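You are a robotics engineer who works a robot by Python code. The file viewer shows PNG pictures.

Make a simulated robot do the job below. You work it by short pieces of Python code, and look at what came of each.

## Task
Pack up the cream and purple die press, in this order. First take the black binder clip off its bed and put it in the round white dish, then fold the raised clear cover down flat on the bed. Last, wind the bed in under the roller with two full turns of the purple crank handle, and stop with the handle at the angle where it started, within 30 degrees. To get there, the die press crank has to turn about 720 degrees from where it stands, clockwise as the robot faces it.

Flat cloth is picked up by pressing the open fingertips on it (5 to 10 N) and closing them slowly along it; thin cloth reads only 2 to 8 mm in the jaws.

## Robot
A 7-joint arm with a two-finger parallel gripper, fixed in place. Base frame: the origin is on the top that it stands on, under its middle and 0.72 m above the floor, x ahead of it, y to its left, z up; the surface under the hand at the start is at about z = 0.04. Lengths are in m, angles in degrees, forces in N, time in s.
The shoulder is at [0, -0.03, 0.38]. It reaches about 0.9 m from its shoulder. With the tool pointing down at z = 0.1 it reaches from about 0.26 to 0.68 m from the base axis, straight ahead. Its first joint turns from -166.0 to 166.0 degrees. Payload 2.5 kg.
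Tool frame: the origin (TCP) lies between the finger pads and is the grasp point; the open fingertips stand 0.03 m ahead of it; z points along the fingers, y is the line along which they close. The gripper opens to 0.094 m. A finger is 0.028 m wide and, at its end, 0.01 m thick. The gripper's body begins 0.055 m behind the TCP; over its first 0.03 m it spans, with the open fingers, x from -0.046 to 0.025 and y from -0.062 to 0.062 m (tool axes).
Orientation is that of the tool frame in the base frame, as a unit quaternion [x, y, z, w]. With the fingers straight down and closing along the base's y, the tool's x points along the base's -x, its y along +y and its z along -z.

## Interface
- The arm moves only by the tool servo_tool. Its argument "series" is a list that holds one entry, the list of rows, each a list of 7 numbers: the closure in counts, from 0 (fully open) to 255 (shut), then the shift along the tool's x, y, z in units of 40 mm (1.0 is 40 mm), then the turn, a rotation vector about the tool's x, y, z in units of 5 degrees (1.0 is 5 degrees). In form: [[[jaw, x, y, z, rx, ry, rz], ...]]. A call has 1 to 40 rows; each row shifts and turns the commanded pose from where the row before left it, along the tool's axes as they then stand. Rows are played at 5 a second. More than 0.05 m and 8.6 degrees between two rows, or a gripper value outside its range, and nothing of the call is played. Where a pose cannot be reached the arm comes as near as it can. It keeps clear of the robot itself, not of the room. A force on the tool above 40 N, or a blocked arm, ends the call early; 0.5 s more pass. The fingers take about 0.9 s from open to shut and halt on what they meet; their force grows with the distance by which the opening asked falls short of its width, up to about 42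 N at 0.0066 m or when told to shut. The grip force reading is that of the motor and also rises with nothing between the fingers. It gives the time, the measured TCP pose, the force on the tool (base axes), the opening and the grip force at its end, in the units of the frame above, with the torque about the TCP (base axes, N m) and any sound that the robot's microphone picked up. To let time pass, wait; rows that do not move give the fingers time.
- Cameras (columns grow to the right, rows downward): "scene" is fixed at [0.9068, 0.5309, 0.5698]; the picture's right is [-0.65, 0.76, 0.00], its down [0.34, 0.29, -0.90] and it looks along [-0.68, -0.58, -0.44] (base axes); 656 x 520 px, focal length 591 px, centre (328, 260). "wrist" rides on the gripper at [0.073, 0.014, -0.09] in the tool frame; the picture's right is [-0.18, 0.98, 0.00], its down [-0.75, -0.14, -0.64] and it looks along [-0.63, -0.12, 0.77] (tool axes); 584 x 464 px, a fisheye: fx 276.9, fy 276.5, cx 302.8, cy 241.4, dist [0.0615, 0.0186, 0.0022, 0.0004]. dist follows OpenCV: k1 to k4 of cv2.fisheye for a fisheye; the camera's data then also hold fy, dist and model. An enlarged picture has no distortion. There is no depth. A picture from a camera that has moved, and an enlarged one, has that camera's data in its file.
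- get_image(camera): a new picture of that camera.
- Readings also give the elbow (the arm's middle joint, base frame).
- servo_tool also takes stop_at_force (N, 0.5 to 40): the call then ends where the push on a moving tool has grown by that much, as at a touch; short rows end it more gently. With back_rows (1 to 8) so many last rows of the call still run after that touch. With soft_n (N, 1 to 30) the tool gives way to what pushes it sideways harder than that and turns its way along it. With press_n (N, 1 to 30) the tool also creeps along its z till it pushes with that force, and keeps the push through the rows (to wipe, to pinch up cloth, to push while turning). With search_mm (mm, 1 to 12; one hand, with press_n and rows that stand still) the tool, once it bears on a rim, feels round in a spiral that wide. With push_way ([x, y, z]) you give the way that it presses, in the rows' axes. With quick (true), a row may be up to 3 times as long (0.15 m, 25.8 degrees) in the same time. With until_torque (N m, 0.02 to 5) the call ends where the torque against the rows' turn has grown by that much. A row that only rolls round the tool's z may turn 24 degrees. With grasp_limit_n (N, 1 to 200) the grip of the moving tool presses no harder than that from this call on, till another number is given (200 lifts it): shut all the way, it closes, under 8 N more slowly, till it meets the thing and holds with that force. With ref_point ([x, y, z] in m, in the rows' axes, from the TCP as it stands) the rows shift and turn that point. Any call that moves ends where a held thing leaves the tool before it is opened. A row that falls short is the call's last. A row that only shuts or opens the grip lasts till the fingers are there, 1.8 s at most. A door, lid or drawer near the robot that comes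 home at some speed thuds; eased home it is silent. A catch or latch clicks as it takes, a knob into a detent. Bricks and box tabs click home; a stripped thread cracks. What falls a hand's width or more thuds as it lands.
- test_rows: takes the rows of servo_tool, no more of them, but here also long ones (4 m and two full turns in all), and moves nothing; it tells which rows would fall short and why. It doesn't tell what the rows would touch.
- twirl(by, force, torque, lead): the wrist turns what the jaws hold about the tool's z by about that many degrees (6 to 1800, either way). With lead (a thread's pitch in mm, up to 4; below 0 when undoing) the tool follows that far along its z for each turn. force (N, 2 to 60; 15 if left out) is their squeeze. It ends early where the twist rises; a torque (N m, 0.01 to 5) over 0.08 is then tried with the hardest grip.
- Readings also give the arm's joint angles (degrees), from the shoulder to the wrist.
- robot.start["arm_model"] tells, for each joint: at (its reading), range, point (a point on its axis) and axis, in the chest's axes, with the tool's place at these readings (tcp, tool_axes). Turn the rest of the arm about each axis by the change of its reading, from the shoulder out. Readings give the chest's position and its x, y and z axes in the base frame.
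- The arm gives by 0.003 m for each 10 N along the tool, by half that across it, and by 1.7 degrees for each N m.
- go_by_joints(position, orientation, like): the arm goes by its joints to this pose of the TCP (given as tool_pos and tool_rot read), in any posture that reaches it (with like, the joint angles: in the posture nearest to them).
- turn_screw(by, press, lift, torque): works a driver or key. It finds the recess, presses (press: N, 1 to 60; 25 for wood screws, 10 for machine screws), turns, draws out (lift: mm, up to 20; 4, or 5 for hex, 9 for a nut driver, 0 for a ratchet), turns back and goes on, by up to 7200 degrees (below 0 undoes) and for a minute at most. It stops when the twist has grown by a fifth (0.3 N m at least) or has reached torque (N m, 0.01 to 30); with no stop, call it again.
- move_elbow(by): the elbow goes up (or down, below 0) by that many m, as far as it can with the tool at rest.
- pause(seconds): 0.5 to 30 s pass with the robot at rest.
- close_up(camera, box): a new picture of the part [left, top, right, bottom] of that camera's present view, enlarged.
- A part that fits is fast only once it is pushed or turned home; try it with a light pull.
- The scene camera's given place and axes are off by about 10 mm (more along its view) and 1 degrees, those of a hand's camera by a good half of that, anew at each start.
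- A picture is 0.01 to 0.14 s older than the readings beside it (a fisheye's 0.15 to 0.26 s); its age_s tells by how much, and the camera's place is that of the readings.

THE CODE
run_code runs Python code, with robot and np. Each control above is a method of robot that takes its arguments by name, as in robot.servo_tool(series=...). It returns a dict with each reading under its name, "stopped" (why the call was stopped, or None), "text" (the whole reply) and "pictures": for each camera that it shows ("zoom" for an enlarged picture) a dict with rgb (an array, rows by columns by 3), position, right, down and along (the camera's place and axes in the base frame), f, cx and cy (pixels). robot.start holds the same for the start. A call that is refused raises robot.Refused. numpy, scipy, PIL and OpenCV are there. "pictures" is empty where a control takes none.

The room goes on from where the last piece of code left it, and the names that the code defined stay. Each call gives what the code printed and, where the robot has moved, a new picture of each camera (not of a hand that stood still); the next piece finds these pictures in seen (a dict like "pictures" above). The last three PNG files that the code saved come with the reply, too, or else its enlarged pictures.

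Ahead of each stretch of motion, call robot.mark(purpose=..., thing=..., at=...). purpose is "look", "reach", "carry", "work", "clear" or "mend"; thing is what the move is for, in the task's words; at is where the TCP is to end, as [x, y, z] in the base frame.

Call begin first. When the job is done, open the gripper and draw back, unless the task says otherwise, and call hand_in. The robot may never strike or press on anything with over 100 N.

Request:
begin()

```text
The code runs in /workdir/runs/start0.
t: 0.0
tool_pos: [0.3634, 0.2163, 0.4681]
tool_rot: [0.0, 1.0, 0.0, 0.0]
wrist_force: [-0.8, -1.9, -0.5]
ft_torque: [-0.01, 0.01, -0.03]
opening: 0.0941
grip_force: 0.1
joint angles: [-34.5, 12.8, -0.2, 93.5, 0.0, 73.6, 34.3]
elbow: [0.099, 0.0373, 0.7297]
chest position: [0.0001, -0.0004, 0.3809]
chest axes: [[1.0, -0.0004, 0.0], [0.0004, 1.0, 0.0], [0.0, 0.0, 1.0]]
at 0 s; pictures: scene, wrist
```

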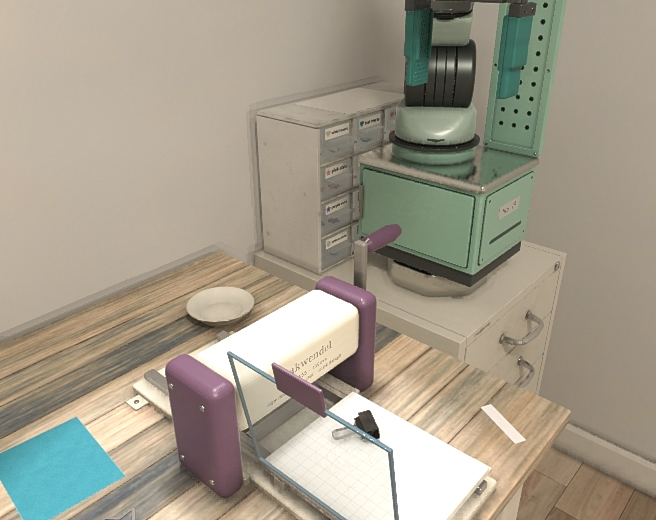

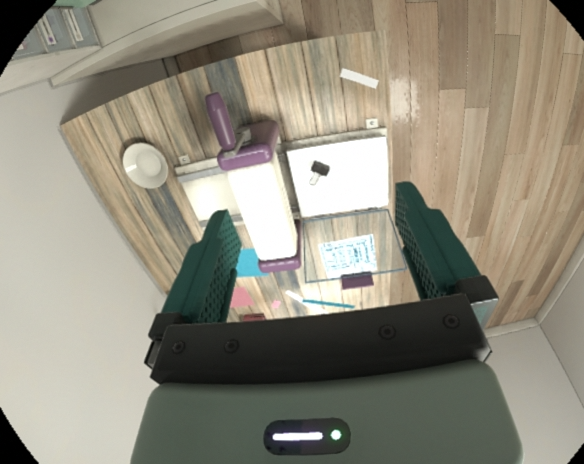

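```python
import json
print(robot.start.keys())
for k,v in robot.start.items():
    if k!='pictures': print(k, v)
for c,p in robot.start['pictures'].items():
    print(c, {k:(v if k!='rgb' else v.shape) for k,v in p.items()})
from PIL import Image
r=robot.close_up(camera='scene', box=[130,200,530,520])
print({k:(v if k!='rgb' else v.shape) for k,v in r['pictures']['zoom'].items()})
r2=robot.close_up(camera='wrist', box=[160,70,420,310])
print({k:(v if k!='rgb' else v.shape) for k,v in r2['pictures']['zoom'].items()})
```

```text
dict_keys(['stopped', 'text', 't', 'tool_pos', 'tool_rot', 'wrist_force', 'ft_torque', 'opening', 'grip_force', 'joint angles', 'elbow', 'chest position', 'chest axes', 'pictures', 'arm_model'])
stopped None
text t: 0.0
tool_pos: [0.3634, 0.2163, 0.4681]
tool_rot: [0.0, 1.0, 0.0, 0.0]
wrist_force: [-0.8, -1.9, -0.5]
ft_torque: [-0.01, 0.01, -0.03]
opening: 0.0941
grip_force: 0.1
joint angles: [-34.5, 12.8, -0.2, 93.5, 0.0, 73.6, 34.3]
elbow: [0.099, 0.0373, 0.7297]
chest position: [0.0001, -0.0004, 0.3809]
chest axes: [[1.0, -0.0004, 0.0], [0.0004, 1.0, 0.0], [0.0, 0.0, 1.0]]
t 0.0
tool_pos [0.3634, 0.2163, 0.4681]
tool_rot [0.0, 1.0, 0.0, 0.0]
wrist_force [-0.8, -1.9, -0.5]
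ft_torque [-0.01, 0.01, -0.03]
opening 0.0941
grip_force 0.1
joint angles [-34.5, 12.8, -0.2, 93.5, 0.0, 73.6, 34.3]
elbow [0.099, 0.0373, 0.7297]
chest position [0.0001, -0.0004, 0.3809]
chest axes [[1.0, -0.0004, 0.0], [0.0004, 1.0, 0.0], [0.0, 0.0, 1.0]]
arm_model {'at': [-34.46, 12.84, -0.22, 93.53, 0.05, 73.63, 34.26], 'range': [[-164.0, 164.0], [-84.0, 118.0], [-147.0, 147.0], [2.0, 147.0], [-164.0, 164.0], [-115.0, 115.0], [-172.0, 172.0]], 'point': [[0.0, -0.03, -0.11], [0.0, -0.03, 0.0], [0.0201, -0.0162, 0.107], [0.097, 0.0364, 0.3483], [0.188, 0.0984, 0.3548], [0.3629, 0.2174, 0.2927], [0.3629, 0.2174, 0.2227]], 'axis': [[0.0, 0.0, -1.0], [-0.5659, 0.8245, 0.0], [0.1832, 0.1257, 0.975], [-0.5628, 0.8266, -0.0008], [0.7932, 0.5398, -0.2818], [-0.5627, 0.8267, 0.0], [0.0001, 0.0, -1.0]], 'slides': [False, False, False, False, False, False, False], 'tcp': [0.3629, 0.2174, 0.0877], 'tool_axes': [[-1.0, 0.0004, -0.0001], [0.0004, 1.0, 0.0], [0.0001, 0.0, -1.0]]}
scene {'position': array([0.9068, 0.5309, 0.5698]), 'right': array([-0.6484,  0.7613,  0.    ]), 'down': array([ 0.3371,  0.2871, -0.8966]), 'along': array([-0.6826, -0.5813, -0.4428]), 'f': 591.1, 'cx': 328.0, 'cy': 260.0, 'age_s': 0.108, 'rgb': (520, 656, 3)}
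wrist {'position': array([0.2923, 0.2307, 0.5588]), 'right': array([ 1.858e-01,  9.826e-01, -4.000e-04]), 'down': array([ 0.7535, -0.1423,  0.6419]), 'along': array([ 0.6307, -0.1195, -0.7669]), 'f': 276.9, 'cx': 302.8, 'cy': 241.4, 'fy': 276.5, 'dist': array([0.0615, 0.0186, 0.0022, 0.0004]), 'model': 'fisheye', 'age_s': 0.237, 'rgb': (464, 584, 3)}
{'position': array([0.9068, 0.5309, 0.5698]), 'right': array([-0.6484,  0.7613,  0.    ]), 'down': array([ 0.3371,  0.2871, -0.8966]), 'along': array([-0.6826, -0.5813, -0.4428]), 'f': 960.5, 'cx': 324.8, 'cy': 97.5, 'age_s': 0.108, 'rgb': (520, 656, 3)}
{'position': array([0.2923, 0.2307, 0.5588]), 'right': array([ 1.858e-01,  9.826e-01, -4.000e-04]), 'down': array([ 0.7535, -0.1423,  0.6419]), 'along': array([ 0.6307, -0.1195, -0.7669]), 'f': 521.0, 'cx': 324.5, 'cy': 416.1, 'age_s': 0.237, 'rgb': (584, 584, 3)}
at 0 s; pictures: 002_zoom.png, 003_zoom.png
```

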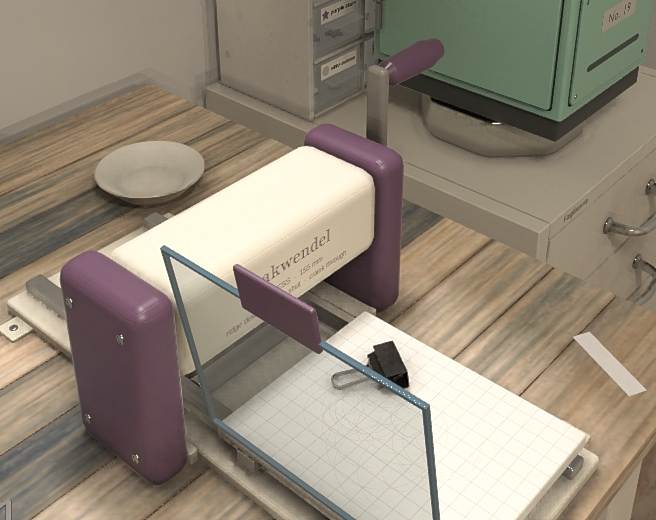

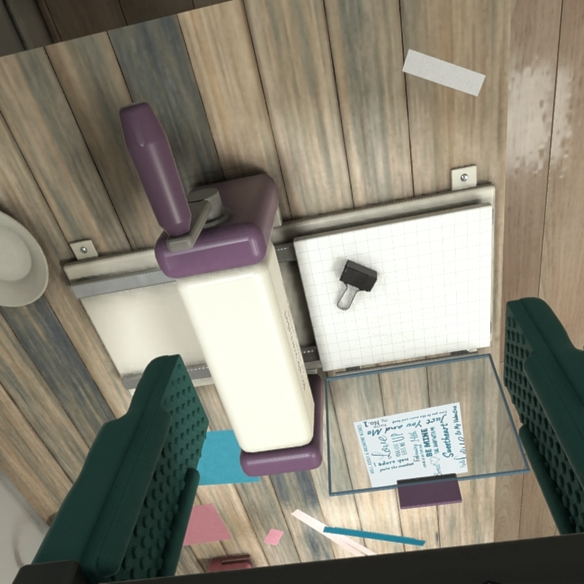

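```python
import cv2
from scipy.spatial.transform import Rotation as Rot
from PIL import Image, ImageDraw
Z={}
def zoom(name,cam,box):
    r=robot.close_up(camera=cam, box=box)
    p=r['pictures']['zoom']; Z[name]=p
    print(name,{k:(v if k!='rgb' else v.shape) for k,v in p.items() if k in('f','cx','cy','rgb')})
    return p
def ray(p,u,v):
    if p.get('model')=='fisheye':
        K=np.array([[p['f'],0,p['cx']],[0,p['fy'],p['cy']],[0,0,1.]])
        x,y=cv2.fisheye.undistortPoints(np.array([[[u,v]]],float),K,np.array(p['dist'],float))[0,0]
    else:
        x=(u-p['cx'])/p['f']; y=(v-p['cy'])/p['f']
    d=np.array(p['right'])*x+np.array(p['down'])*y+np.array(p['along'])
    return np.array(p['position']),d/np.linalg.norm(d)
def proj(p,X):
    d=np.array(X)-p['position']
    c=np.array([d@p['right'],d@p['down'],d@p['along']])
    if p.get('model')=='fisheye':
        r=np.hypot(c[0],c[1]); th=np.arctan2(r,c[2]); k=p['dist']
        td=th*(1+k[0]*th**2+k[1]*th**4+k[2]*th**6+k[3]*th**8)
        return np.array([p['cx']+p['f']*td*c[0]/r,p['cy']+p['fy']*td*c[1]/r])
    return np.array([p['cx']+p['f']*c[0]/c[2],p['cy']+p['f']*c[1]/c[2]])
def tri(*obs):
    A=np.zeros((3,3));b=np.zeros(3);R=[]
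    for p,u,v in obs:
        o,d=ray(p,u,v);M=np.eye(3)-np.outer(d,d);A+=M;b+=M@o;R.append((o,M))
    X=np.linalg.solve(A,b)
    return X,[float(np.linalg.norm(M@(X-o))) for o,M in R]
def onz(p,u,v,z):
    o,d=ray(p,u,v);return o+d*(z-o[2])/d[2]
np.set_printoptions(precision=4,suppress=True)
Z['s0']=r['pictures']['zoom'];Z['w0']=r2['pictures']['zoom']
S0=robot.start['pictures']['scene'];W0=robot.start['pictures']['wrist']
zoom('s_clip','scene',[310,380,420,467])
zoom('s_crank','scene',[300,210,440,321])
zoom('s_cover','scene',[210,335,440,518])
```

```text
s_clip {'f': 3525.1, 'cx': 107.3, 'cy': -715.1, 'rgb': (520, 656, 3)}
s_crank {'f': 2769.1, 'cx': 131.2, 'cy': 234.2, 'rgb': (520, 656, 3)}
s_cover {'f': 1679.6, 'cx': 336.5, 'cy': -213.1, 'rgb': (520, 656, 3)}
at 0 s; pictures: 004_zoom.png, 005_zoom.png, 006_zoom.png
```

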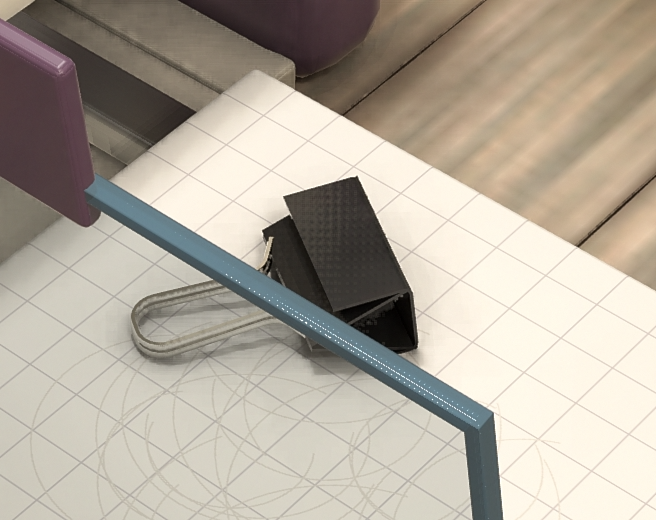

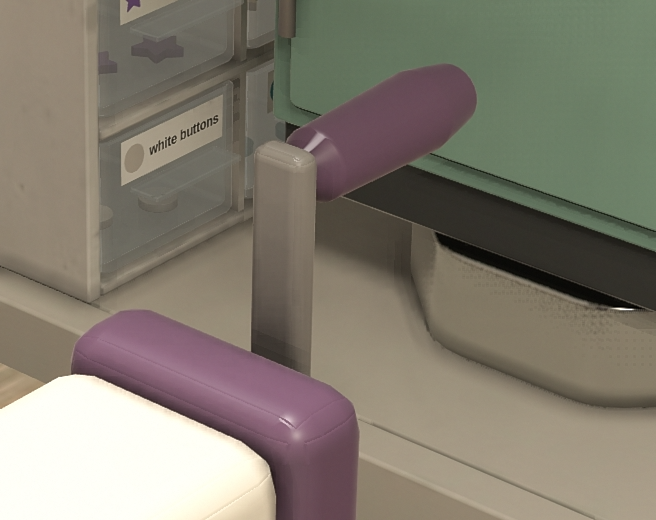

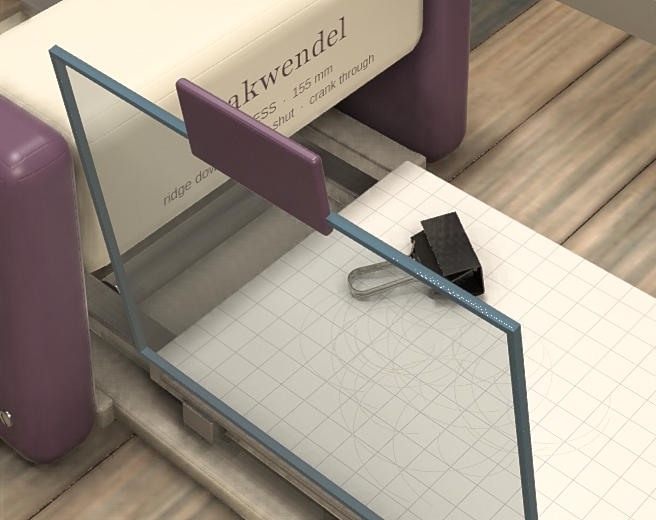

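```python
zoom('w_clip','wrist',[280,135,360,215])
zoom('w_crank','wrist',[190,85,295,190])
zoom('w_cover','wrist',[285,180,420,315])
```

```text
w_clip {'f': 1883.5, 'cx': 167.7, 'cy': 763.9, 'rgb': (584, 584, 3)}
w_crank {'f': 1263.0, 'cx': 605.5, 'cy': 820.8, 'rgb': (584, 584, 3)}
w_cover {'f': 1118.2, 'cx': 74.8, 'cy': 264.6, 'rgb': (584, 584, 3)}
at 0 s; pictures: 007_zoom.png, 008_zoom.png, 009_zoom.png
```

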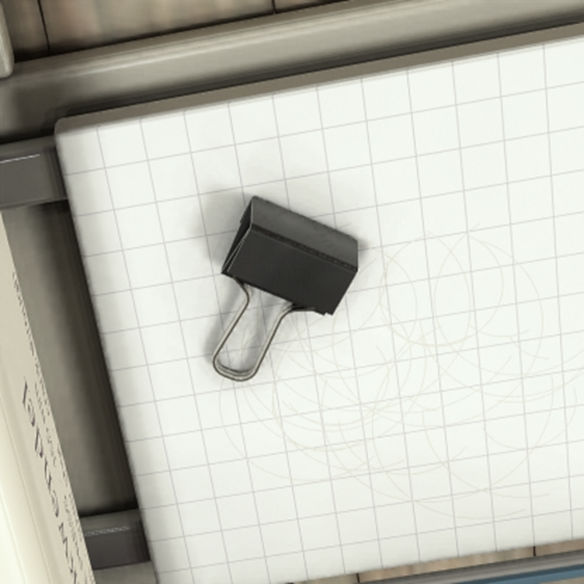

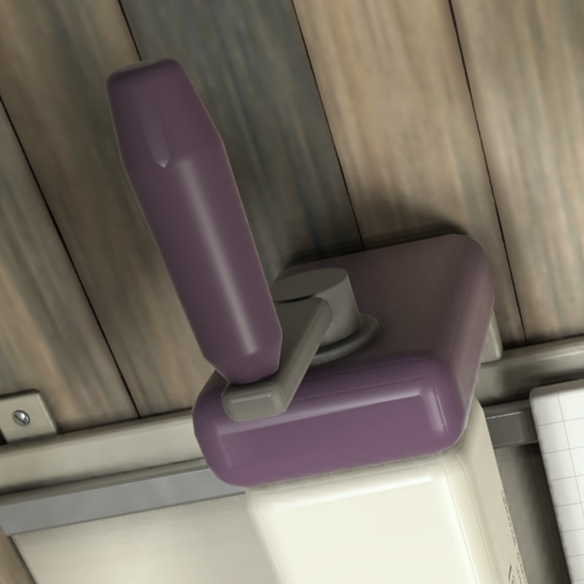

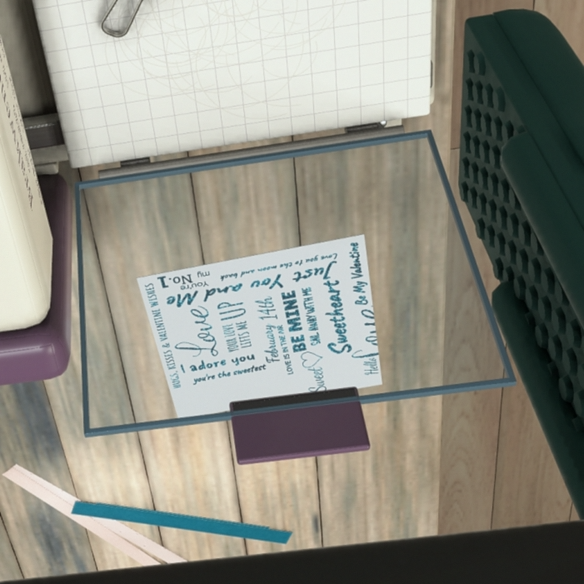

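```python
def T(n,*obs):
    X,e=tri(*obs);print(n,X,np.round(e,4));return X
T('cover top -y',(Z['s_cover'],54,48),(Z['w_cover'],86,434))
T('cover top +y',(Z['s_cover'],516,328),(Z['w_cover'],513,381))
T('cover bot -y',(Z['s_cover'],146,352),(Z['w_cover'],78,186))
T('tab top -y',(Z['s_cover'],180,81),(Z['w_cover'],238,463))
T('tab top +y',(Z['s_cover'],319,156),(Z['w_cover'],369,449))
T('bed corner near -y',(Z['s_clip'],255,70),(Z['w_clip'],56,130))
T('bed corner near +y',(Z['s0'],589,436),(Z['w0'],492,207))
T('clip back top -y',(Z['s_clip'],357,177),(Z['w_clip'],250,224))
T('clip back top +y',(Z['s_clip'],412,291),(Z['w_clip'],357,270))
T('clip back bot +y',(Z['s_clip'],417,349),(Z['w_clip'],358,240))
T('clip wire end',(Z['s_clip'],137,325),(Z['w_clip'],228,377))
T('crank arm top',(Z['s_crank'],285,152),(Z['w_crank'],254,405))
T('handle end',(Z['s_crank'],452,92),(Z['w_crank'],143,72))
T('dish',(S0,220.5,303),(W0,145,165))
T('paper1',(Z['s0'],573,339),(Z['w0'],403,70))
T('paper2',(Z['s0'],646,391),(Z['w0'],486,76))
T('paper3',(Z['s0'],588,333),(Z['w0'],409,50))
T('screw tab',(Z['s0'],13,327),(Z['w0'],13,327))
zoom('s_dish','scene',[160,260,290,363])
zoom('w_dish','wrist',[105,125,205,225])
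zoom('s_bed','scene',[400,400,550,520])
```

```text
cover top -y [0.6271 0.1727 0.2575] [0.0012 0.0012]
cover top +y [0.63   0.3468 0.2525] [0.0076 0.0076]
cover bot -y [0.6049 0.1768 0.1153] [0.0049 0.0049]
tab top -y [0.6314 0.2327 0.2766] [0.0032 0.0032]
tab top +y [0.6314 0.2841 0.2766] [0.005 0.005]
bed corner near -y [0.4554 0.1777 0.1119] [0.0067 0.0067]
bed corner near +y [0.4591 0.3543 0.1059] [0.0125 0.0125]
clip back top -y [0.4813 0.2212 0.1252] [0.0076 0.0076]
clip back top +y [0.4985 0.2457 0.1236] [0.0082 0.0082]
clip back bot +y [0.4974 0.247  0.1096] [0.008 0.008]
clip wire end [0.5278 0.2074 0.1129] [0.0065 0.0065]
crank arm top [0.3863 0.1344 0.2735] [0.0048 0.0048]
handle end [0.3186 0.1378 0.2696] [0.0069 0.0069]
dish [ 0.4217 -0.0953  0.1132] [0.0013 0.0013]
paper1 [0.351  0.2911 0.0798] [0.012 0.012]
paper2 [0.3671 0.3557 0.0775] [0.013 0.013]
paper3 [0.3389 0.2969 0.0809] [0.0124 0.0124]
screw tab [ 0.5436 -0.2022 -0.0341] [0.0236 0.0236]
s_dish {'f': 2982.8, 'cx': 847.8, 'cy': 0.1, 'rgb': (520, 656, 3)}
w_dish {'f': 1150.7, 'cx': 1004.8, 'cy': 623.4, 'rgb': (584, 584, 3)}
s_bed {'f': 2561.4, 'cx': -309.0, 'cy': -606.7, 'rgb': (520, 656, 3)}
at 0 s; pictures: 010_zoom.png, 011_zoom.png, 012_zoom.png
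```

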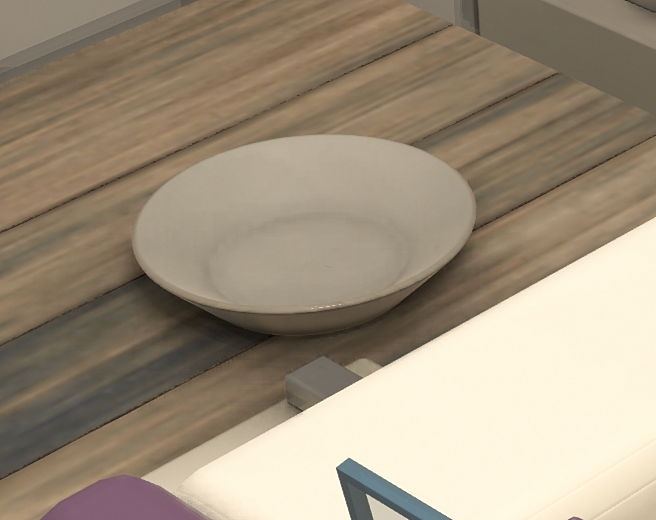

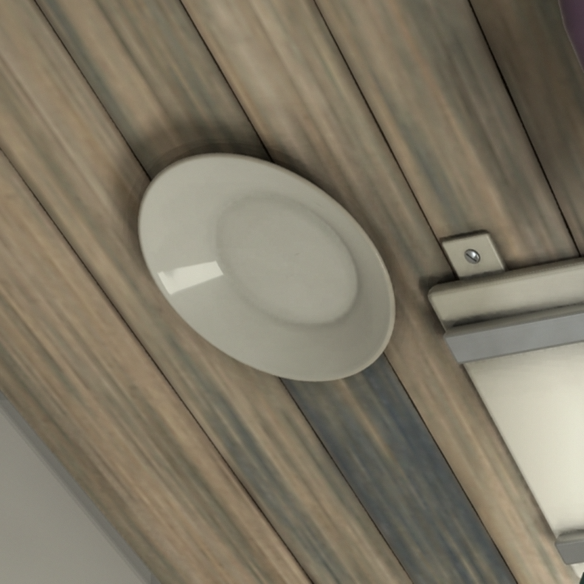

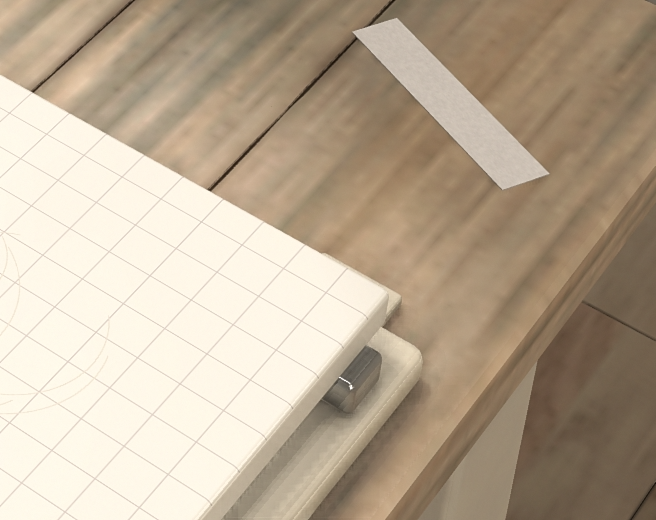

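```python
zoom('s_fing','scene',[390,0,550,127])
zoom('w_fL','wrist',[160,195,270,305])
zoom('w_fR','wrist',[375,170,485,280])
P0=np.array(robot.start['tool_pos'])
for sy in(-1,1):
    for sx in (-1,1):
        X=P0+[sx*0.014,sy*0.047,-0.03]
        print(sx,sy,proj(Z['s_fing'],X),proj(Z['w_fL' if sy<0 else 'w_fR'],X))
```

```text
s_fing {'f': 2420.2, 'cx': -253.4, 'cy': 1064.6, 'rgb': (520, 656, 3)}
w_fL {'f': 1312.4, 'cx': 739.8, 'cy': 246.4, 'rgb': (584, 584, 3)}
w_fR {'f': 1184.0, 'cx': -314.9, 'cy': 374.4, 'rgb': (584, 584, 3)}
-1 -1 [ 67.799  417.0987] [260.1447  -1.9073]
1 -1 [  7.7875 433.718 ] [359.7585 206.9424]
-1 1 [388.7287 467.4626] [90.4928  3.1816]
1 1 [333.6799 487.334 ] [ 83.4714 224.7302]
at 0 s; pictures: 013_zoom.png, 014_zoom.png, 015_zoom.png
```

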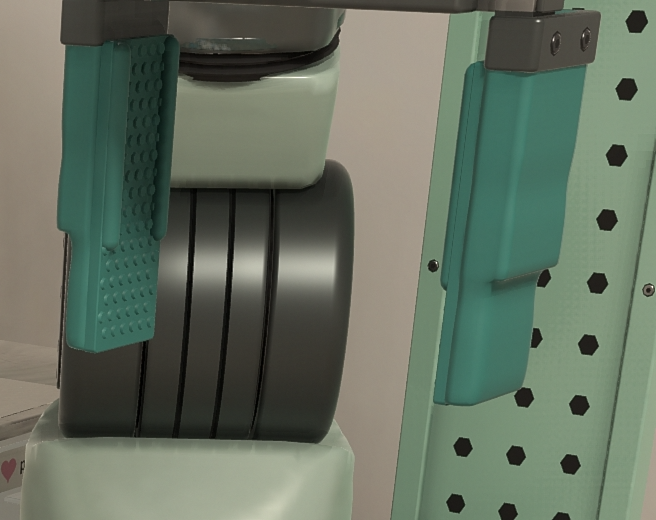

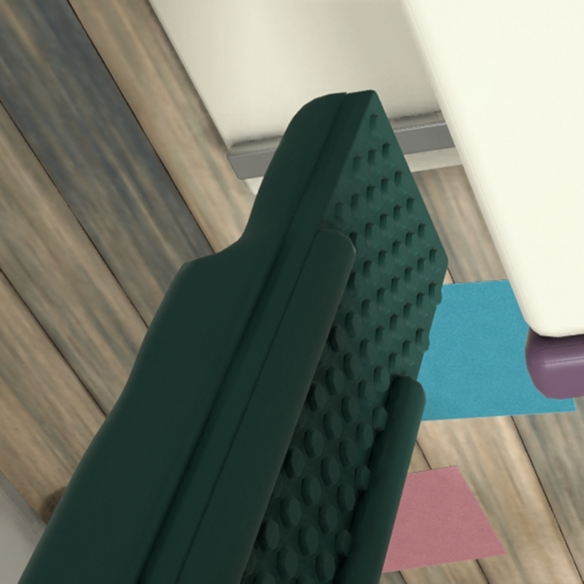

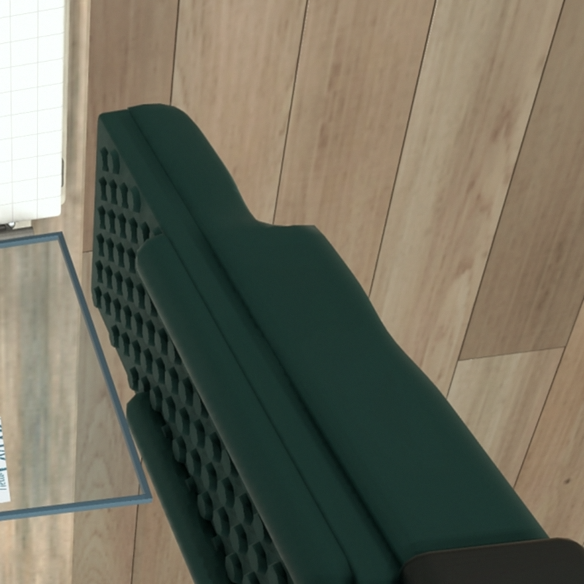

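```python
zoom('s_tc1','scene',[170,215,290,310])
zoom('s_tc2','scene',[460,365,590,468])
zoom('s_blue','scene',[0,365,195,520])
```

```text
s_tc1 {'f': 3231.3, 'cx': 863.7, 'cy': 246.3, 'rgb': (520, 656, 3)}
s_tc2 {'f': 2982.8, 'cx': -666.1, 'cy': -529.7, 'rgb': (520, 656, 3)}
s_blue {'f': 1983.0, 'cx': 1100.4, 'cy': -352.3, 'rgb': (520, 656, 3)}
at 0 s; pictures: 016_zoom.png, 017_zoom.png, 018_zoom.png
```

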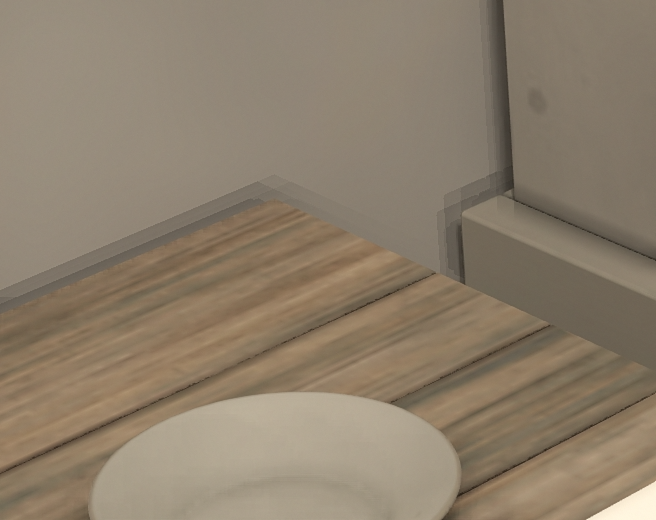

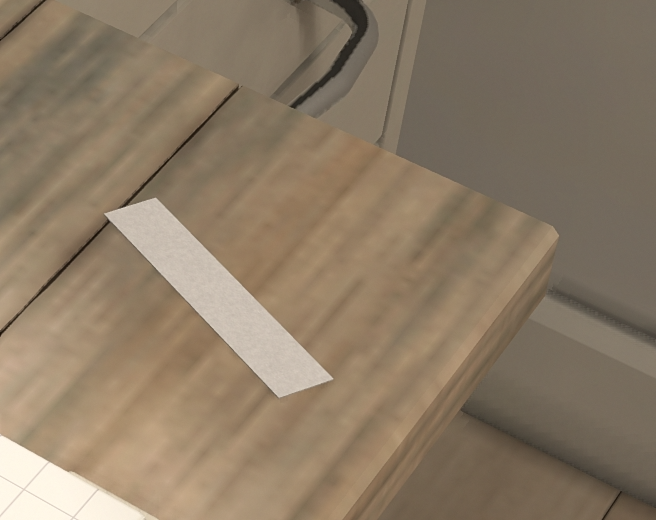

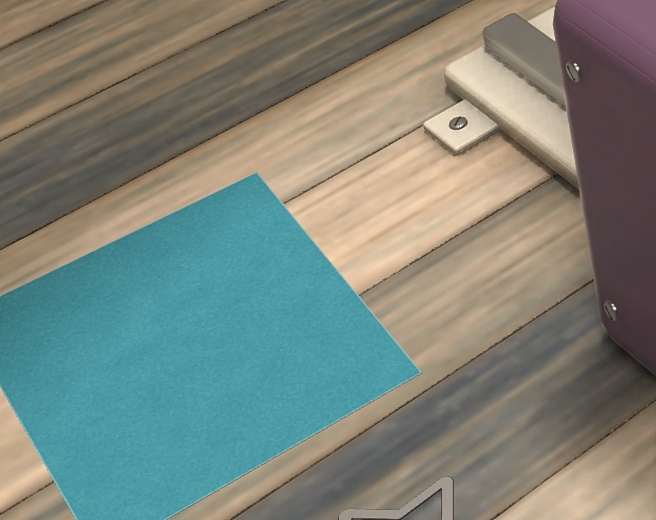

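```python
zoom('w_tc1','wrist',[40,85,120,165])
zoom('w_tc2','wrist',[305,20,425,140])
zoom('w_blue','wrist',[200,200,320,320])
```

```text
w_tc1 {'f': 935.0, 'cx': 1298.5, 'cy': 828.4, 'rgb': (584, 584, 3)}
w_tc2 {'f': 904.0, 'cx': 32.3, 'cy': 927.9, 'rgb': (584, 584, 3)}
w_blue {'f': 1274.0, 'cx': 502.7, 'cy': 199.0, 'rgb': (584, 584, 3)}
at 0 s; pictures: 019_zoom.png, 020_zoom.png, 021_zoom.png
```

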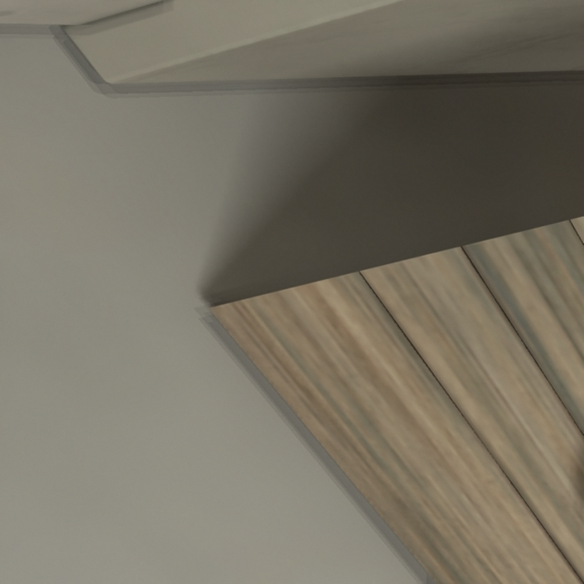

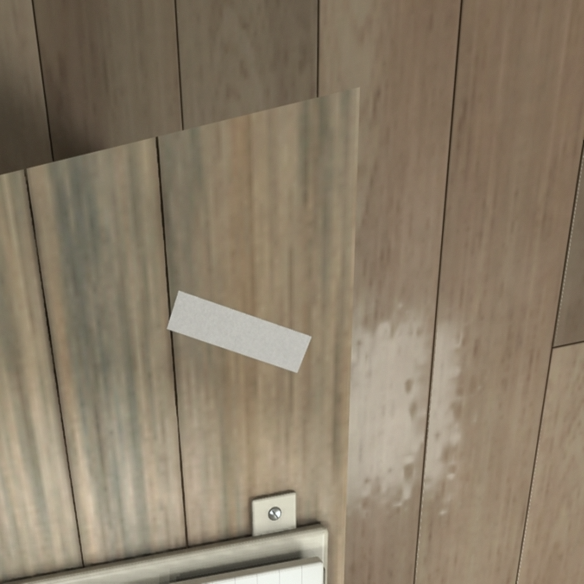

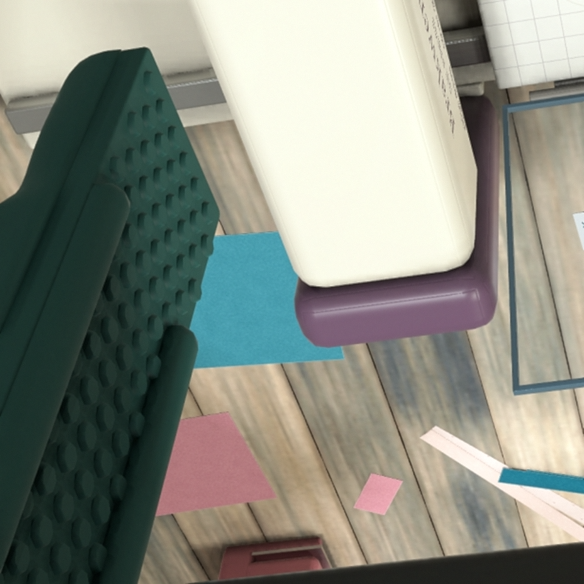

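```python
from scipy.optimize import least_squares
Z['S0']=S0;Z['W0']=W0
OBS={}
def ob(n,*o): OBS.setdefault(n,[]).extend(o)
ob('cov_t1',('s_cover',54,48),('w_cover',86,434))
ob('cov_t2',('s_cover',516,328),('w_cover',513,381))
ob('cov_b1',('s_cover',146,352),('w_cover',78,186))
ob('tab1',('s_cover',180,81),('w_cover',238,463))
ob('tab2',('s_cover',319,156),('w_cover',369,449))
ob('bed1',('s_clip',255,69),('w_clip',55,131))
ob('bed2',('s_bed',390,291),('w0',492,207))
ob('clipA',('s_clip',357,177),('w_clip',250,224))
ob('clipB',('s_clip',412,291),('w_clip',357,270))
ob('clipC',('s_clip',417,349),('w_clip',358,240))
ob('armtop',('s_crank',285,152),('w_crank',254,405))
ob('T_p1',('s_tc2',105,214),('w_tc2',167,328))
ob('T_p2',('s_tc2',157,198),('w_tc2',179,291))
ob('T_p3',('s_tc2',333,379),('w_tc2',311,337))
ob('T_p4',('s_tc2',280,397),('w_tc2',298,373))
ob('T_c2',('s_tc2',558,230),('w_tc2',359,87))
ob('T_e1',('s_tc2',239,87),('w_tc2',157,138))
ob('T_c1',('s_tc1',277,198),('w_tc1',211,307))
ob('T_e2',('s_tc1',436,274),('w_tc1',359,271))
ob('T_e3',('s_tc1',552,325),('w_tc1',461,247))
FING=[ # pic, tool pos, tool R, (sx,sy) in tool frame, half opening, u,v
]
R0=Rot.from_quat(robot.start['tool_rot']).as_matrix()
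FING+= [('s_fing',P0,R0,(1,-1),.047,154,340),('s_fing',P0,R0,(-1,-1),.047,96,352),('s_fing',P0,R0,(-1,1),.047,435,403),
        ('w_fL',P0,R0,(1,-1),.047,373,91),('w_fL',P0,R0,(-1,-1),.047,447,262),('w_fR',P0,R0,(1,1),.047,99,114),('w_fR',P0,R0,(-1,1),.047,93,300)]
def isscene(p): return abs(p['position'][0]-0.9068)<1e-3 and abs(p['position'][2]-0.5698)<1e-3
def corr(p,cal):
    d=cal[:6] if isscene(p) else cal[6:12]
    M=np.array([p['right'],p['down'],p['along']]).T
    U,_,Vt=np.linalg.svd(M);M=U@Vt
    M2=M@Rot.from_rotvec(d[3:]).as_matrix()
    q=dict(p);q['position']=p['position']+M@d[:3];q['right'],q['down'],q['along']=M2.T
    return q
CAL=np.zeros(12);PTS={}
EXTRA=[]
def bundle(tablez=(0.04,0.004),verbose=True):
    global CAL,PTS
    names=list(OBS)
    X0=[PTS[n] if n in PTS else tri(*[(corr(Z[a],CAL),u,v) for a,u,v in OBS[n]])[0] for n in names]
    x0=np.concatenate([CAL,[0.04,0.012,0.03],np.ravel(X0)])
    def f(x,lab=None):
        cal=x[:12];tz,fw,fl=x[12:15];P=dict(zip(names,x[15:].reshape(-1,3)))
        C={}
        def cam(a):
            if a not in C:C[a]=corr(Z[a],cal)
            return C[a]
        r=[]
        r+=list(cal[:3]/[.01,.01,.015])+list(cal[3:6]/np.radians(1))+list(cal[6:9]/.006)+list(cal[9:12]/np.radians(.6))
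        r+=[(tz-tablez[0])/tablez[1],(fw-.013)/.002,(fl-.03)/.001]
        for n in names:
            for a,u,v in OBS[n]:
                s=max(1.5,Z[a]['f']/1200)
                e=(proj(cam(a),P[n])-[u,v])/s; r+=list(e)
                if lab is not None: lab.append((n,a,e*s))
            if n.startswith('T_'): r.append((P[n][2]-tz)/.0005)
        for a,p,R,(sx,sy),h,u,v in FING:
            X=p+R@[sx*fw,sy*h,fl]
            e=(proj(cam(a),X)-[u,v])/6; r+=list(e)
            if lab is not None: lab.append(('fing',a,e*6))
        for g in EXTRA: r+=list(np.ravel(g(P,cam)))
        return np.array(r)
    s=least_squares(f,x0,x_scale=0.01,loss='soft_l1',f_scale=2)
    CAL=s.x[:12];PTS=dict(zip(names,s.x[15:].reshape(-1,3)))
    lab=[];f(s.x,lab)
    cov=np.linalg.inv(s.jac.T@s.jac);sd=np.sqrt(np.diag(cov))
    print('cost',s.cost,'scene',CAL[:3],np.degrees(CAL[3:6]),'wrist',CAL[6:9],np.degrees(CAL[9:12]),'tz,fw,fl',s.x[12:15])
    if verbose:
        for i,n in enumerate(names): print(n,PTS[n],'sd',sd[15+3*i:18+3*i],[ (a,np.round(e,0).tolist()) for m,a,e in lab if m==n])
        print([(a,np.round(e,0).tolist()) for m,a,e in lab if m=='fing'])
EXTRA.append(lambda P,cam:[(P['cov_t1'][2]-P['cov_t2'][2])/.0007,(P['bed1'][2]-P['bed2'][2])/.0007])
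bundle()
```

```text
cost 12.155391394781267 scene [-0.0081  0.0127  0.008 ] [-0.5873 -1.0706 -0.4423] wrist [-0.0062 -0.0065 -0.0169] [ 0.3747 -0.1986 -0.2922] tz,fw,fl [0.0447 0.0136 0.0302]
cov_t1 [0.6399 0.1618 0.2364] sd [0.0027 0.0022 0.0027] [('s_cover', [0.0, 1.0]), ('w_cover', [-1.0, 0.0])]
cov_t2 [0.6398 0.3443 0.236 ] sd [0.0029 0.0022 0.0027] [('s_cover', [0.0, -0.0]), ('w_cover', [0.0, 0.0])]
cov_b1 [0.613  0.1636 0.0859] sd [0.0032 0.0023 0.0035] [('s_cover', [-1.0, -0.0]), ('w_cover', [1.0, -1.0])]
tab1 [0.6447 0.2262 0.2583] sd [0.0027 0.002  0.0027] [('s_cover', [-0.0, -0.0]), ('w_cover', [0.0, -0.0])]
tab2 [0.644  0.2801 0.2596] sd [0.0028 0.0021 0.0026] [('s_cover', [-0.0, -0.0]), ('w_cover', [0.0, -0.0])]
bed1 [0.4549 0.1603 0.0765] sd [0.0027 0.0017 0.0032] [('s_clip', [3.0, -0.0]), ('w_clip', [-0.0, 1.0])]
bed2 [0.4555 0.3466 0.0769] sd [0.003  0.0018 0.0032] [('s_bed', [-1.0, 1.0]), ('w0', [0.0, -1.0])]
clipA [0.4826 0.2078 0.0928] sd [0.0027 0.0016 0.0031] [('s_clip', [1.0, 0.0]), ('w_clip', [-0.0, 0.0])]
clipB [0.5005 0.2342 0.0927] sd [0.0028 0.0017 0.0031] [('s_clip', [-1.0, -0.0]), ('w_clip', [0.0, -0.0])]
clipC [0.499  0.2355 0.078 ] sd [0.0028 0.0017 0.0032] [('s_clip', [2.0, 0.0]), ('w_clip', [-1.0, 0.0])]
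armtop [0.3839 0.1106 0.2407] sd [0.0017 0.0012 0.002 ] [('s_crank', [0.0, 0.0]), ('w_crank', [-0.0, 0.0])]
T_p1 [0.3409 0.2784 0.0447] sd [0.0029 0.0016 0.0033] [('s_tc2', [-0.0, 0.0]), ('w_tc2', [0.0, -0.0])]
T_p2 [0.3271 0.2854 0.0448] sd [0.0029 0.0016 0.0033] [('s_tc2', [-1.0, 1.0]), ('w_tc2', [0.0, -0.0])]
T_p3 [0.3573 0.347  0.0447] sd [0.0029 0.0018 0.0033] [('s_tc2', [-1.0, 0.0]), ('w_tc2', [0.0, -0.0])]
T_p4 [0.3714 0.3405 0.0448] sd [0.0029 0.0018 0.0033] [('s_tc2', [-0.0, 1.0]), ('w_tc2', [-0.0, -0.0])]
T_c2 [0.2703 0.3664 0.0445] sd [0.0031 0.002  0.0034] [('s_tc2', [-1.0, -1.0]), ('w_tc2', [1.0, 0.0])]
T_e1 [0.2708 0.2804 0.0446] sd [0.003  0.0017 0.0033] [('s_tc2', [1.0, -1.0]), ('w_tc2', [-0.0, 0.0])]
T_c1 [ 0.2699 -0.3278  0.0447] sd [0.0045 0.0055 0.0033] [('s_tc1', [0.0, 2.0]), ('w_tc1', [-0.0, 0.0])]
T_e2 [ 0.2701 -0.242   0.0446] sd [0.0041 0.0046 0.0033] [('s_tc1', [0.0, -1.0]), ('w_tc1', [0.0, 0.0])]
T_e3 [ 0.2703 -0.1848  0.0447] sd [0.0039 0.0041 0.0033] [('s_tc1', [-1.0, -0.0]), ('w_tc1', [0.0, -0.0])]
[('s_fing', [0.0, -4.0]), ('s_fing', [-0.0, -1.0]), ('s_fing', [-2.0, -2.0]), ('w_fL', [1.0, -1.0]), ('w_fL', [2.0, 2.0]), ('w_fR', [-1.0, 0.0]), ('w_fR', [-1.0, -5.0])]
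at 0 s; pictures: none, as the robot has not moved
```

```python
def C(n): return corr(Z[n],CAL)
def TT(n,*obs):
    X,e=tri(*[(C(a),u,v) for a,u,v in obs]);print(n,X,np.round(e,4));return X
def onp(p,u,v,ax,val):
    o,d=ray(p,u,v);return o+d*(val-o[ax])/d[ax]
zoom('s_press','scene',[150,260,400,458])
zoom('w_press','wrist',[200,110,320,280])
TT('handle end',('s_crank',452,92),('w_crank',143,72))
TT('handle root',('s_crank',305,168),('w_crank',247,366))
TT('dish rim c',('s_dish',305,223),('w_dish',267,267))
TT('dish bottom c',('s_dish',306,262),('w_dish',288,259))
for n,u,v in [('clip front -y',222,273),('clip front +y',333,314),('back bot -y',254,197),('wire',228,379)]:
    print(n,onz(C('w_clip'),u,v,0.08),onz(C('w_clip'),u,v,0.088))
TT('clip top front -y',('s_clip',284,197),('w_clip',222,273))
TT('clip top front +y',('s_clip',334,311),('w_clip',333,314))
```

```text
s_press {'f': 1551.0, 'cx': 467.1, 'cy': 0.2, 'rgb': (520, 656, 3)}
w_press {'f': 868.5, 'cx': 441.8, 'cy': 457.3, 'rgb': (584, 584, 3)}
handle end [0.3072 0.1106 0.2326] [0.0001 0.0001]
handle root [0.3757 0.1105 0.2333] [0.0005 0.0005]
dish rim c [ 0.418  -0.1437  0.0642] [0.0007 0.0007]
dish bottom c [ 0.4202 -0.1418  0.0512] [0.0011 0.0011]
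clip front -y [0.5007 0.1976 0.08  ] [0.497 0.198 0.088]
clip front +y [0.5184 0.2261 0.08  ] [0.5145 0.2261 0.088 ]
back bot -y [0.4808 0.2096 0.08  ] [0.4774 0.2099 0.088 ]
wire [0.5331 0.1939 0.08  ] [0.5288 0.1944 0.088 ]
clip top front -y [0.4952 0.1988 0.0913] [0.0006 0.0006]
clip top front +y [0.5129 0.226  0.0913] [0.0001 0.0001]
at 0 s; pictures: 022_zoom.png, 023_zoom.png
```

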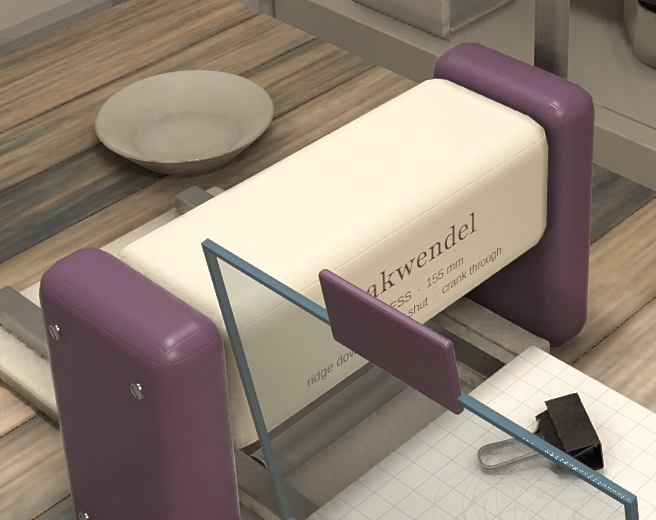

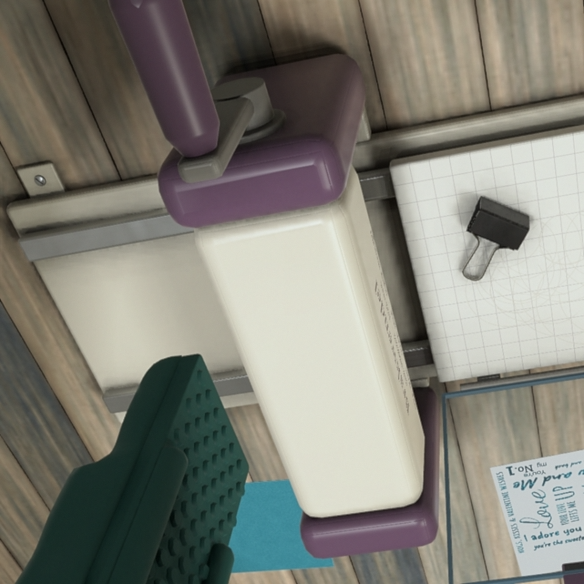

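```python
def boxl(lo,hi):
    import itertools
    L=[]
    c=list(itertools.product(*zip(lo,hi)))
    for i,a in enumerate(c):
        for b in c[i+1:]:
            if sum(x!=y for x,y in zip(a,b))==1:L.append([a,b])
    return L
def circ(c,ax,r,n=40):
    t=np.linspace(0,2*np.pi,n);P=np.tile(np.array(c,float),(n,1));o=[i for i in range(3) if i!=ax]
    P[:,o[0]]+=r*np.cos(t);P[:,o[1]]+=r*np.sin(t);return [P]
def overlay(name,lines,fn,scale=1.5):
    p=C(name);im=Image.fromarray(p['rgb']);im=im.resize((int(im.width*scale),int(im.height*scale)),Image.LANCZOS);d=ImageDraw.Draw(im)
    for L in lines:
        L=np.array(L,float)
        if len(L)==2: L=np.linspace(L[0],L[1],12)
        d.line([tuple(proj(p,X)*scale) for X in L],fill=(255,0,0),width=1)
    im.save(fn)
ML=boxl((0.407,0.066,0.045),(0.442,0.155,0.197))+boxl((0.442,0.073,0.11),(0.625,0.148,0.19))+boxl((0.625,0.066,0.045),(0.66,0.155,0.197))
ML+=circ((0.388,0.1105,0.153),0,0.013)+circ((0.405,0.1105,0.153),0,0.013)+circ((0.33,0.1105,0.233),0,0.0115)+circ((0.37,0.1105,0.233),0,0.0115)
ML+=circ((0.418,-0.1437,0.0642),2,0.055)
overlay('s_press',ML,'a.png');overlay('w_press',ML,'b.png');overlay('w_crank',ML,'c.png')
```

```text
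at 0 s; pictures: a.png, b.png, c.png
```

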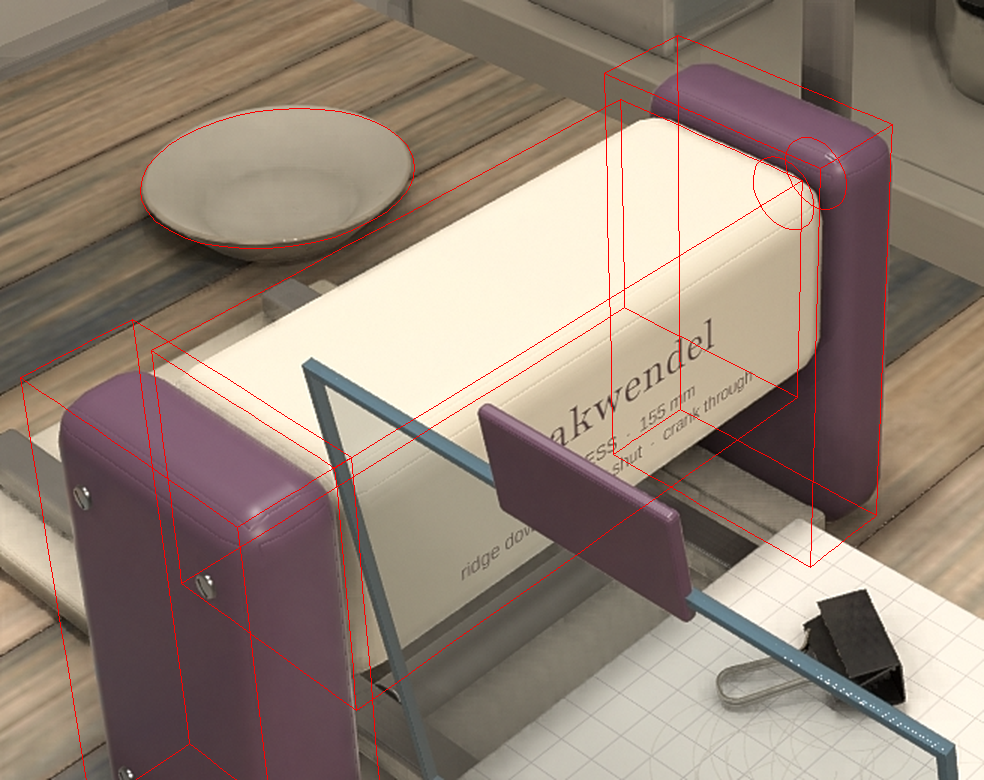

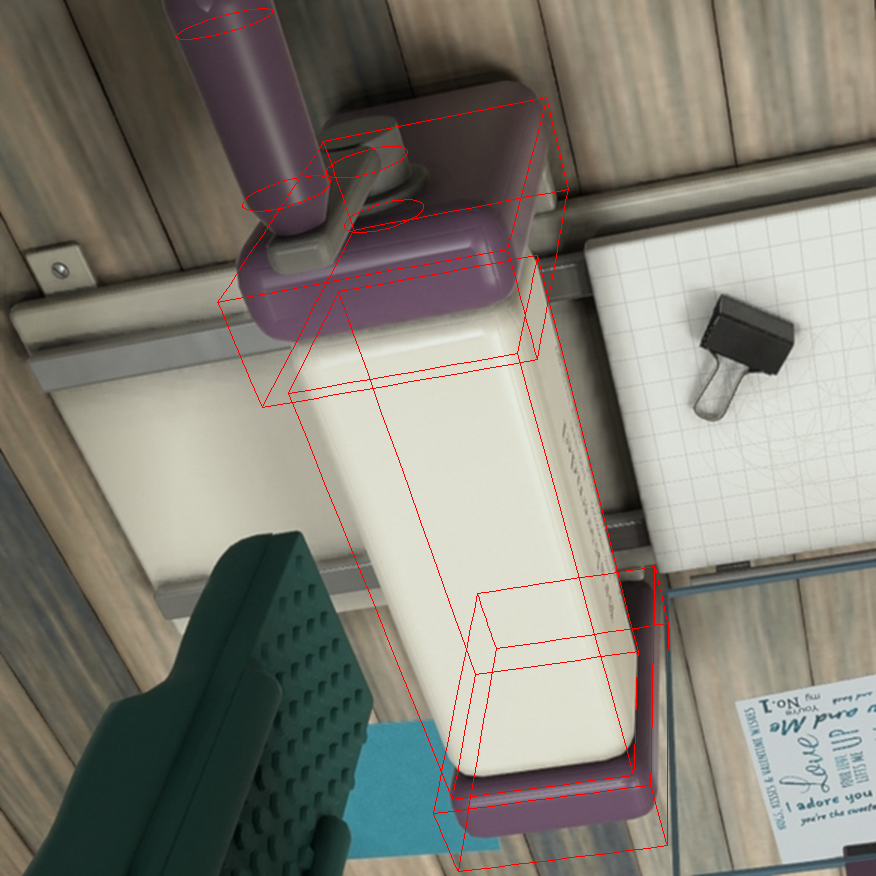

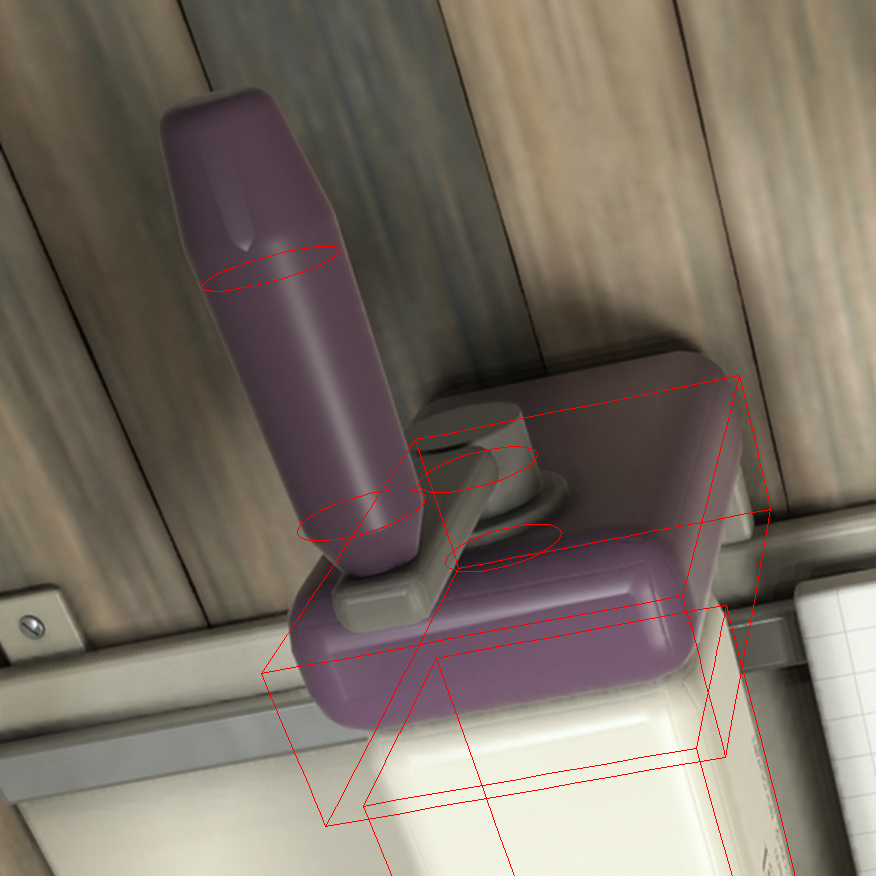

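```python
from scipy.spatial.transform import Slerp
from scipy.interpolate import CubicSpline, PchipInterpolator
def Rt(yaw,tilt,roll=0):
    return (Rot.from_euler('z',yaw,degrees=True)*Rot.from_euler('x',roll,degrees=True)*Rot.from_euler('y',-tilt,degrees=True)).as_matrix()@np.diag([-1.,1,-1])
def jaw(w): return float(np.clip(255*(1-w/0.094),0,255))
CMD={'p':P0.copy(),'R':R0.copy(),'j':0.}
def torows(poses,start=None):
    p,R=(CMD['p'],CMD['R']) if start is None else start
    rows=[]
    for q,Q,j in poses:
        d=R.T@(np.array(q)-p)/0.04; w=np.degrees(Rot.from_matrix(R.T@Q).as_rotvec())/5
        rows.append([float(j)]+[float(x) for x in d]+[float(x) for x in w]);p,R=np.array(q),Q
    return rows
def ease(n):
    t=np.arange(1,n+1)/n
    return 0.5*(t*t*(3-2*t))+0.5*(0.5-0.5*np.cos(np.pi*t))
def bez(ctrl,t):
    P=np.array(ctrl,float)
    while len(P)>1:P=P[:-1]*(1-t)+P[1:]*t
    return P[0]
def path(ctrl,R1,j1,n=None,vmax=0.04,wmax=6.5,rs=(0,1),js=(0,1),start=None):
    st=start or CMD
    ctrl=[st['p']]+[np.array(c,float) for c in ctrl]
    ts=np.linspace(0,1,400);Pp=np.array([bez(ctrl,t) for t in ts]);s=np.r_[0,np.cumsum(np.linalg.norm(np.diff(Pp,axis=0),axis=1))]
    rv=Rot.from_matrix(st['R'].T@R1).as_rotvec();ang=np.degrees(np.linalg.norm(rv))
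    if n is None:n=int(max(3,np.ceil(1.55*s[-1]/vmax),np.ceil(1.55*ang/wmax/(rs[1]-rs[0]))))
    out=[]
    for e in ease(n):
        q=np.array([np.interp(e*s[-1],s,Pp[:,i]) for i in range(3)])
        a=np.clip((e-rs[0])/(rs[1]-rs[0]),0,1);b=np.clip((e-js[0])/(js[1]-js[0]),0,1)
        out.append((q,st['R']@Rot.from_rotvec(rv*a).as_matrix(),st['j']+(j1-st['j'])*b))
    return out
LAST={}
def play(poses,**kw):
    global LAST
    r=robot.servo_tool(series=[torows(poses)],**kw);LAST=r
    p=np.array(r['tool_pos']);R=Rot.from_quat(r['tool_rot']).as_matrix()
    CMD['p'],CMD['R'],CMD['j']=np.array(poses[-1][0]),poses[-1][1],poses[-1][2]
    print(r['text']);print('err',p-CMD['p'],np.degrees(Rot.from_matrix(R@CMD['R'].T).as_rotvec()))
    if r['stopped']:CMD['p'],CMD['R']=p,R
    return r
def gpts(w):
    def bx(lo,hi,n=7):
        return np.array(np.meshgrid(*[np.linspace(a,b,n) for a,b in zip(lo,hi)])).reshape(3,-1).T
    return {'fing':np.vstack([bx((-.014,w/2,-.055),(.014,w/2+.012,.03)),bx((-.014,-w/2-.012,-.055),(.014,-w/2,.03))]),
      'body':bx((-.046,-.062,-.085),(.025,.062,-.055),12),'back':bx((-.05,-.065,-.16),(.045,.065,-.085),12),'cam':bx((.045,-.012,-.125),(.1,.04,-.07))}
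ROOM={'cheek1':((0.399,0.067,0.045),(0.43,0.154,0.19)),'housing':((0.43,0.073,0.11),(0.63,0.148,0.182)),'cheek2':((0.625,0.067,0.045),(0.657,0.154,0.19)),
 'arm':((0.379,0.101,0.13),(0.389,0.12,0.243)),'handle':((0.305,0.099,0.221),(0.38,0.122,0.245)),'cover':((0.61,0.16,0.08),(0.647,0.347,0.26)),'table':((0.27,-0.33,0),(1,0.367,0.045))}
def clear(poses,skip=()):
    best={}
    for i,(p,R,j) in enumerate(poses):
        for g,P in gpts(0.094*(1-j/255)).items():
            X=P@R.T+p
            for n,(lo,hi) in ROOM.items():
                if n in skip:continue
                d=np.linalg.norm(np.maximum(0,np.maximum(lo-X,X-hi)),axis=1).min()
                if n not in best or d<best[n][0]:best[n]=(round(float(d),4),g,i)
    return best
Rc=Rt(-33.5,20)
clipc=np.array([0.4985,0.2165,0.0845])
Pg=clipc-Rc[:,2]*0.03
Ppre=Pg-Rc[:,2]*0.065
ps=path([Ppre-Rc[:,2]*0.1,Ppre],Rc,jaw(0.056),rs=(0,0.9))
print(len(ps),Pg,Ppre,clear(ps));print(clear([(Pg-Rc[:,2]*d,Rc,jaw(.056)) for d in np.linspace(.065,0,10)]))
print(robot.test_rows(series=[torows(ps+[(Pg,Rc,jaw(.056))])])['text'])
```

```text
13 [0.4899 0.2222 0.1127] [0.4714 0.2344 0.1738] {'cheek1': (0.0452, 'fing', 9), 'housing': (0.0402, 'fing', 12), 'cheek2': (0.1494, 'fing', 12), 'arm': (0.0781, 'back', 12), 'handle': (0.0804, 'back', 12), 'cover': (0.084, 'body', 12), 'table': (0.0958, 'fing', 12)}
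{'cheek1': (0.0262, 'back', 9), 'housing': (0.009, 'body', 9), 'cheek2': (0.1258, 'body', 9), 'arm': (0.0759, 'back', 3), 'handle': (0.0792, 'back', 3), 'cover': (0.0655, 'body', 9), 'table': (0.0347, 'fing', 9)}
every row is in reach
at 0 s; pictures: scene, wrist
```

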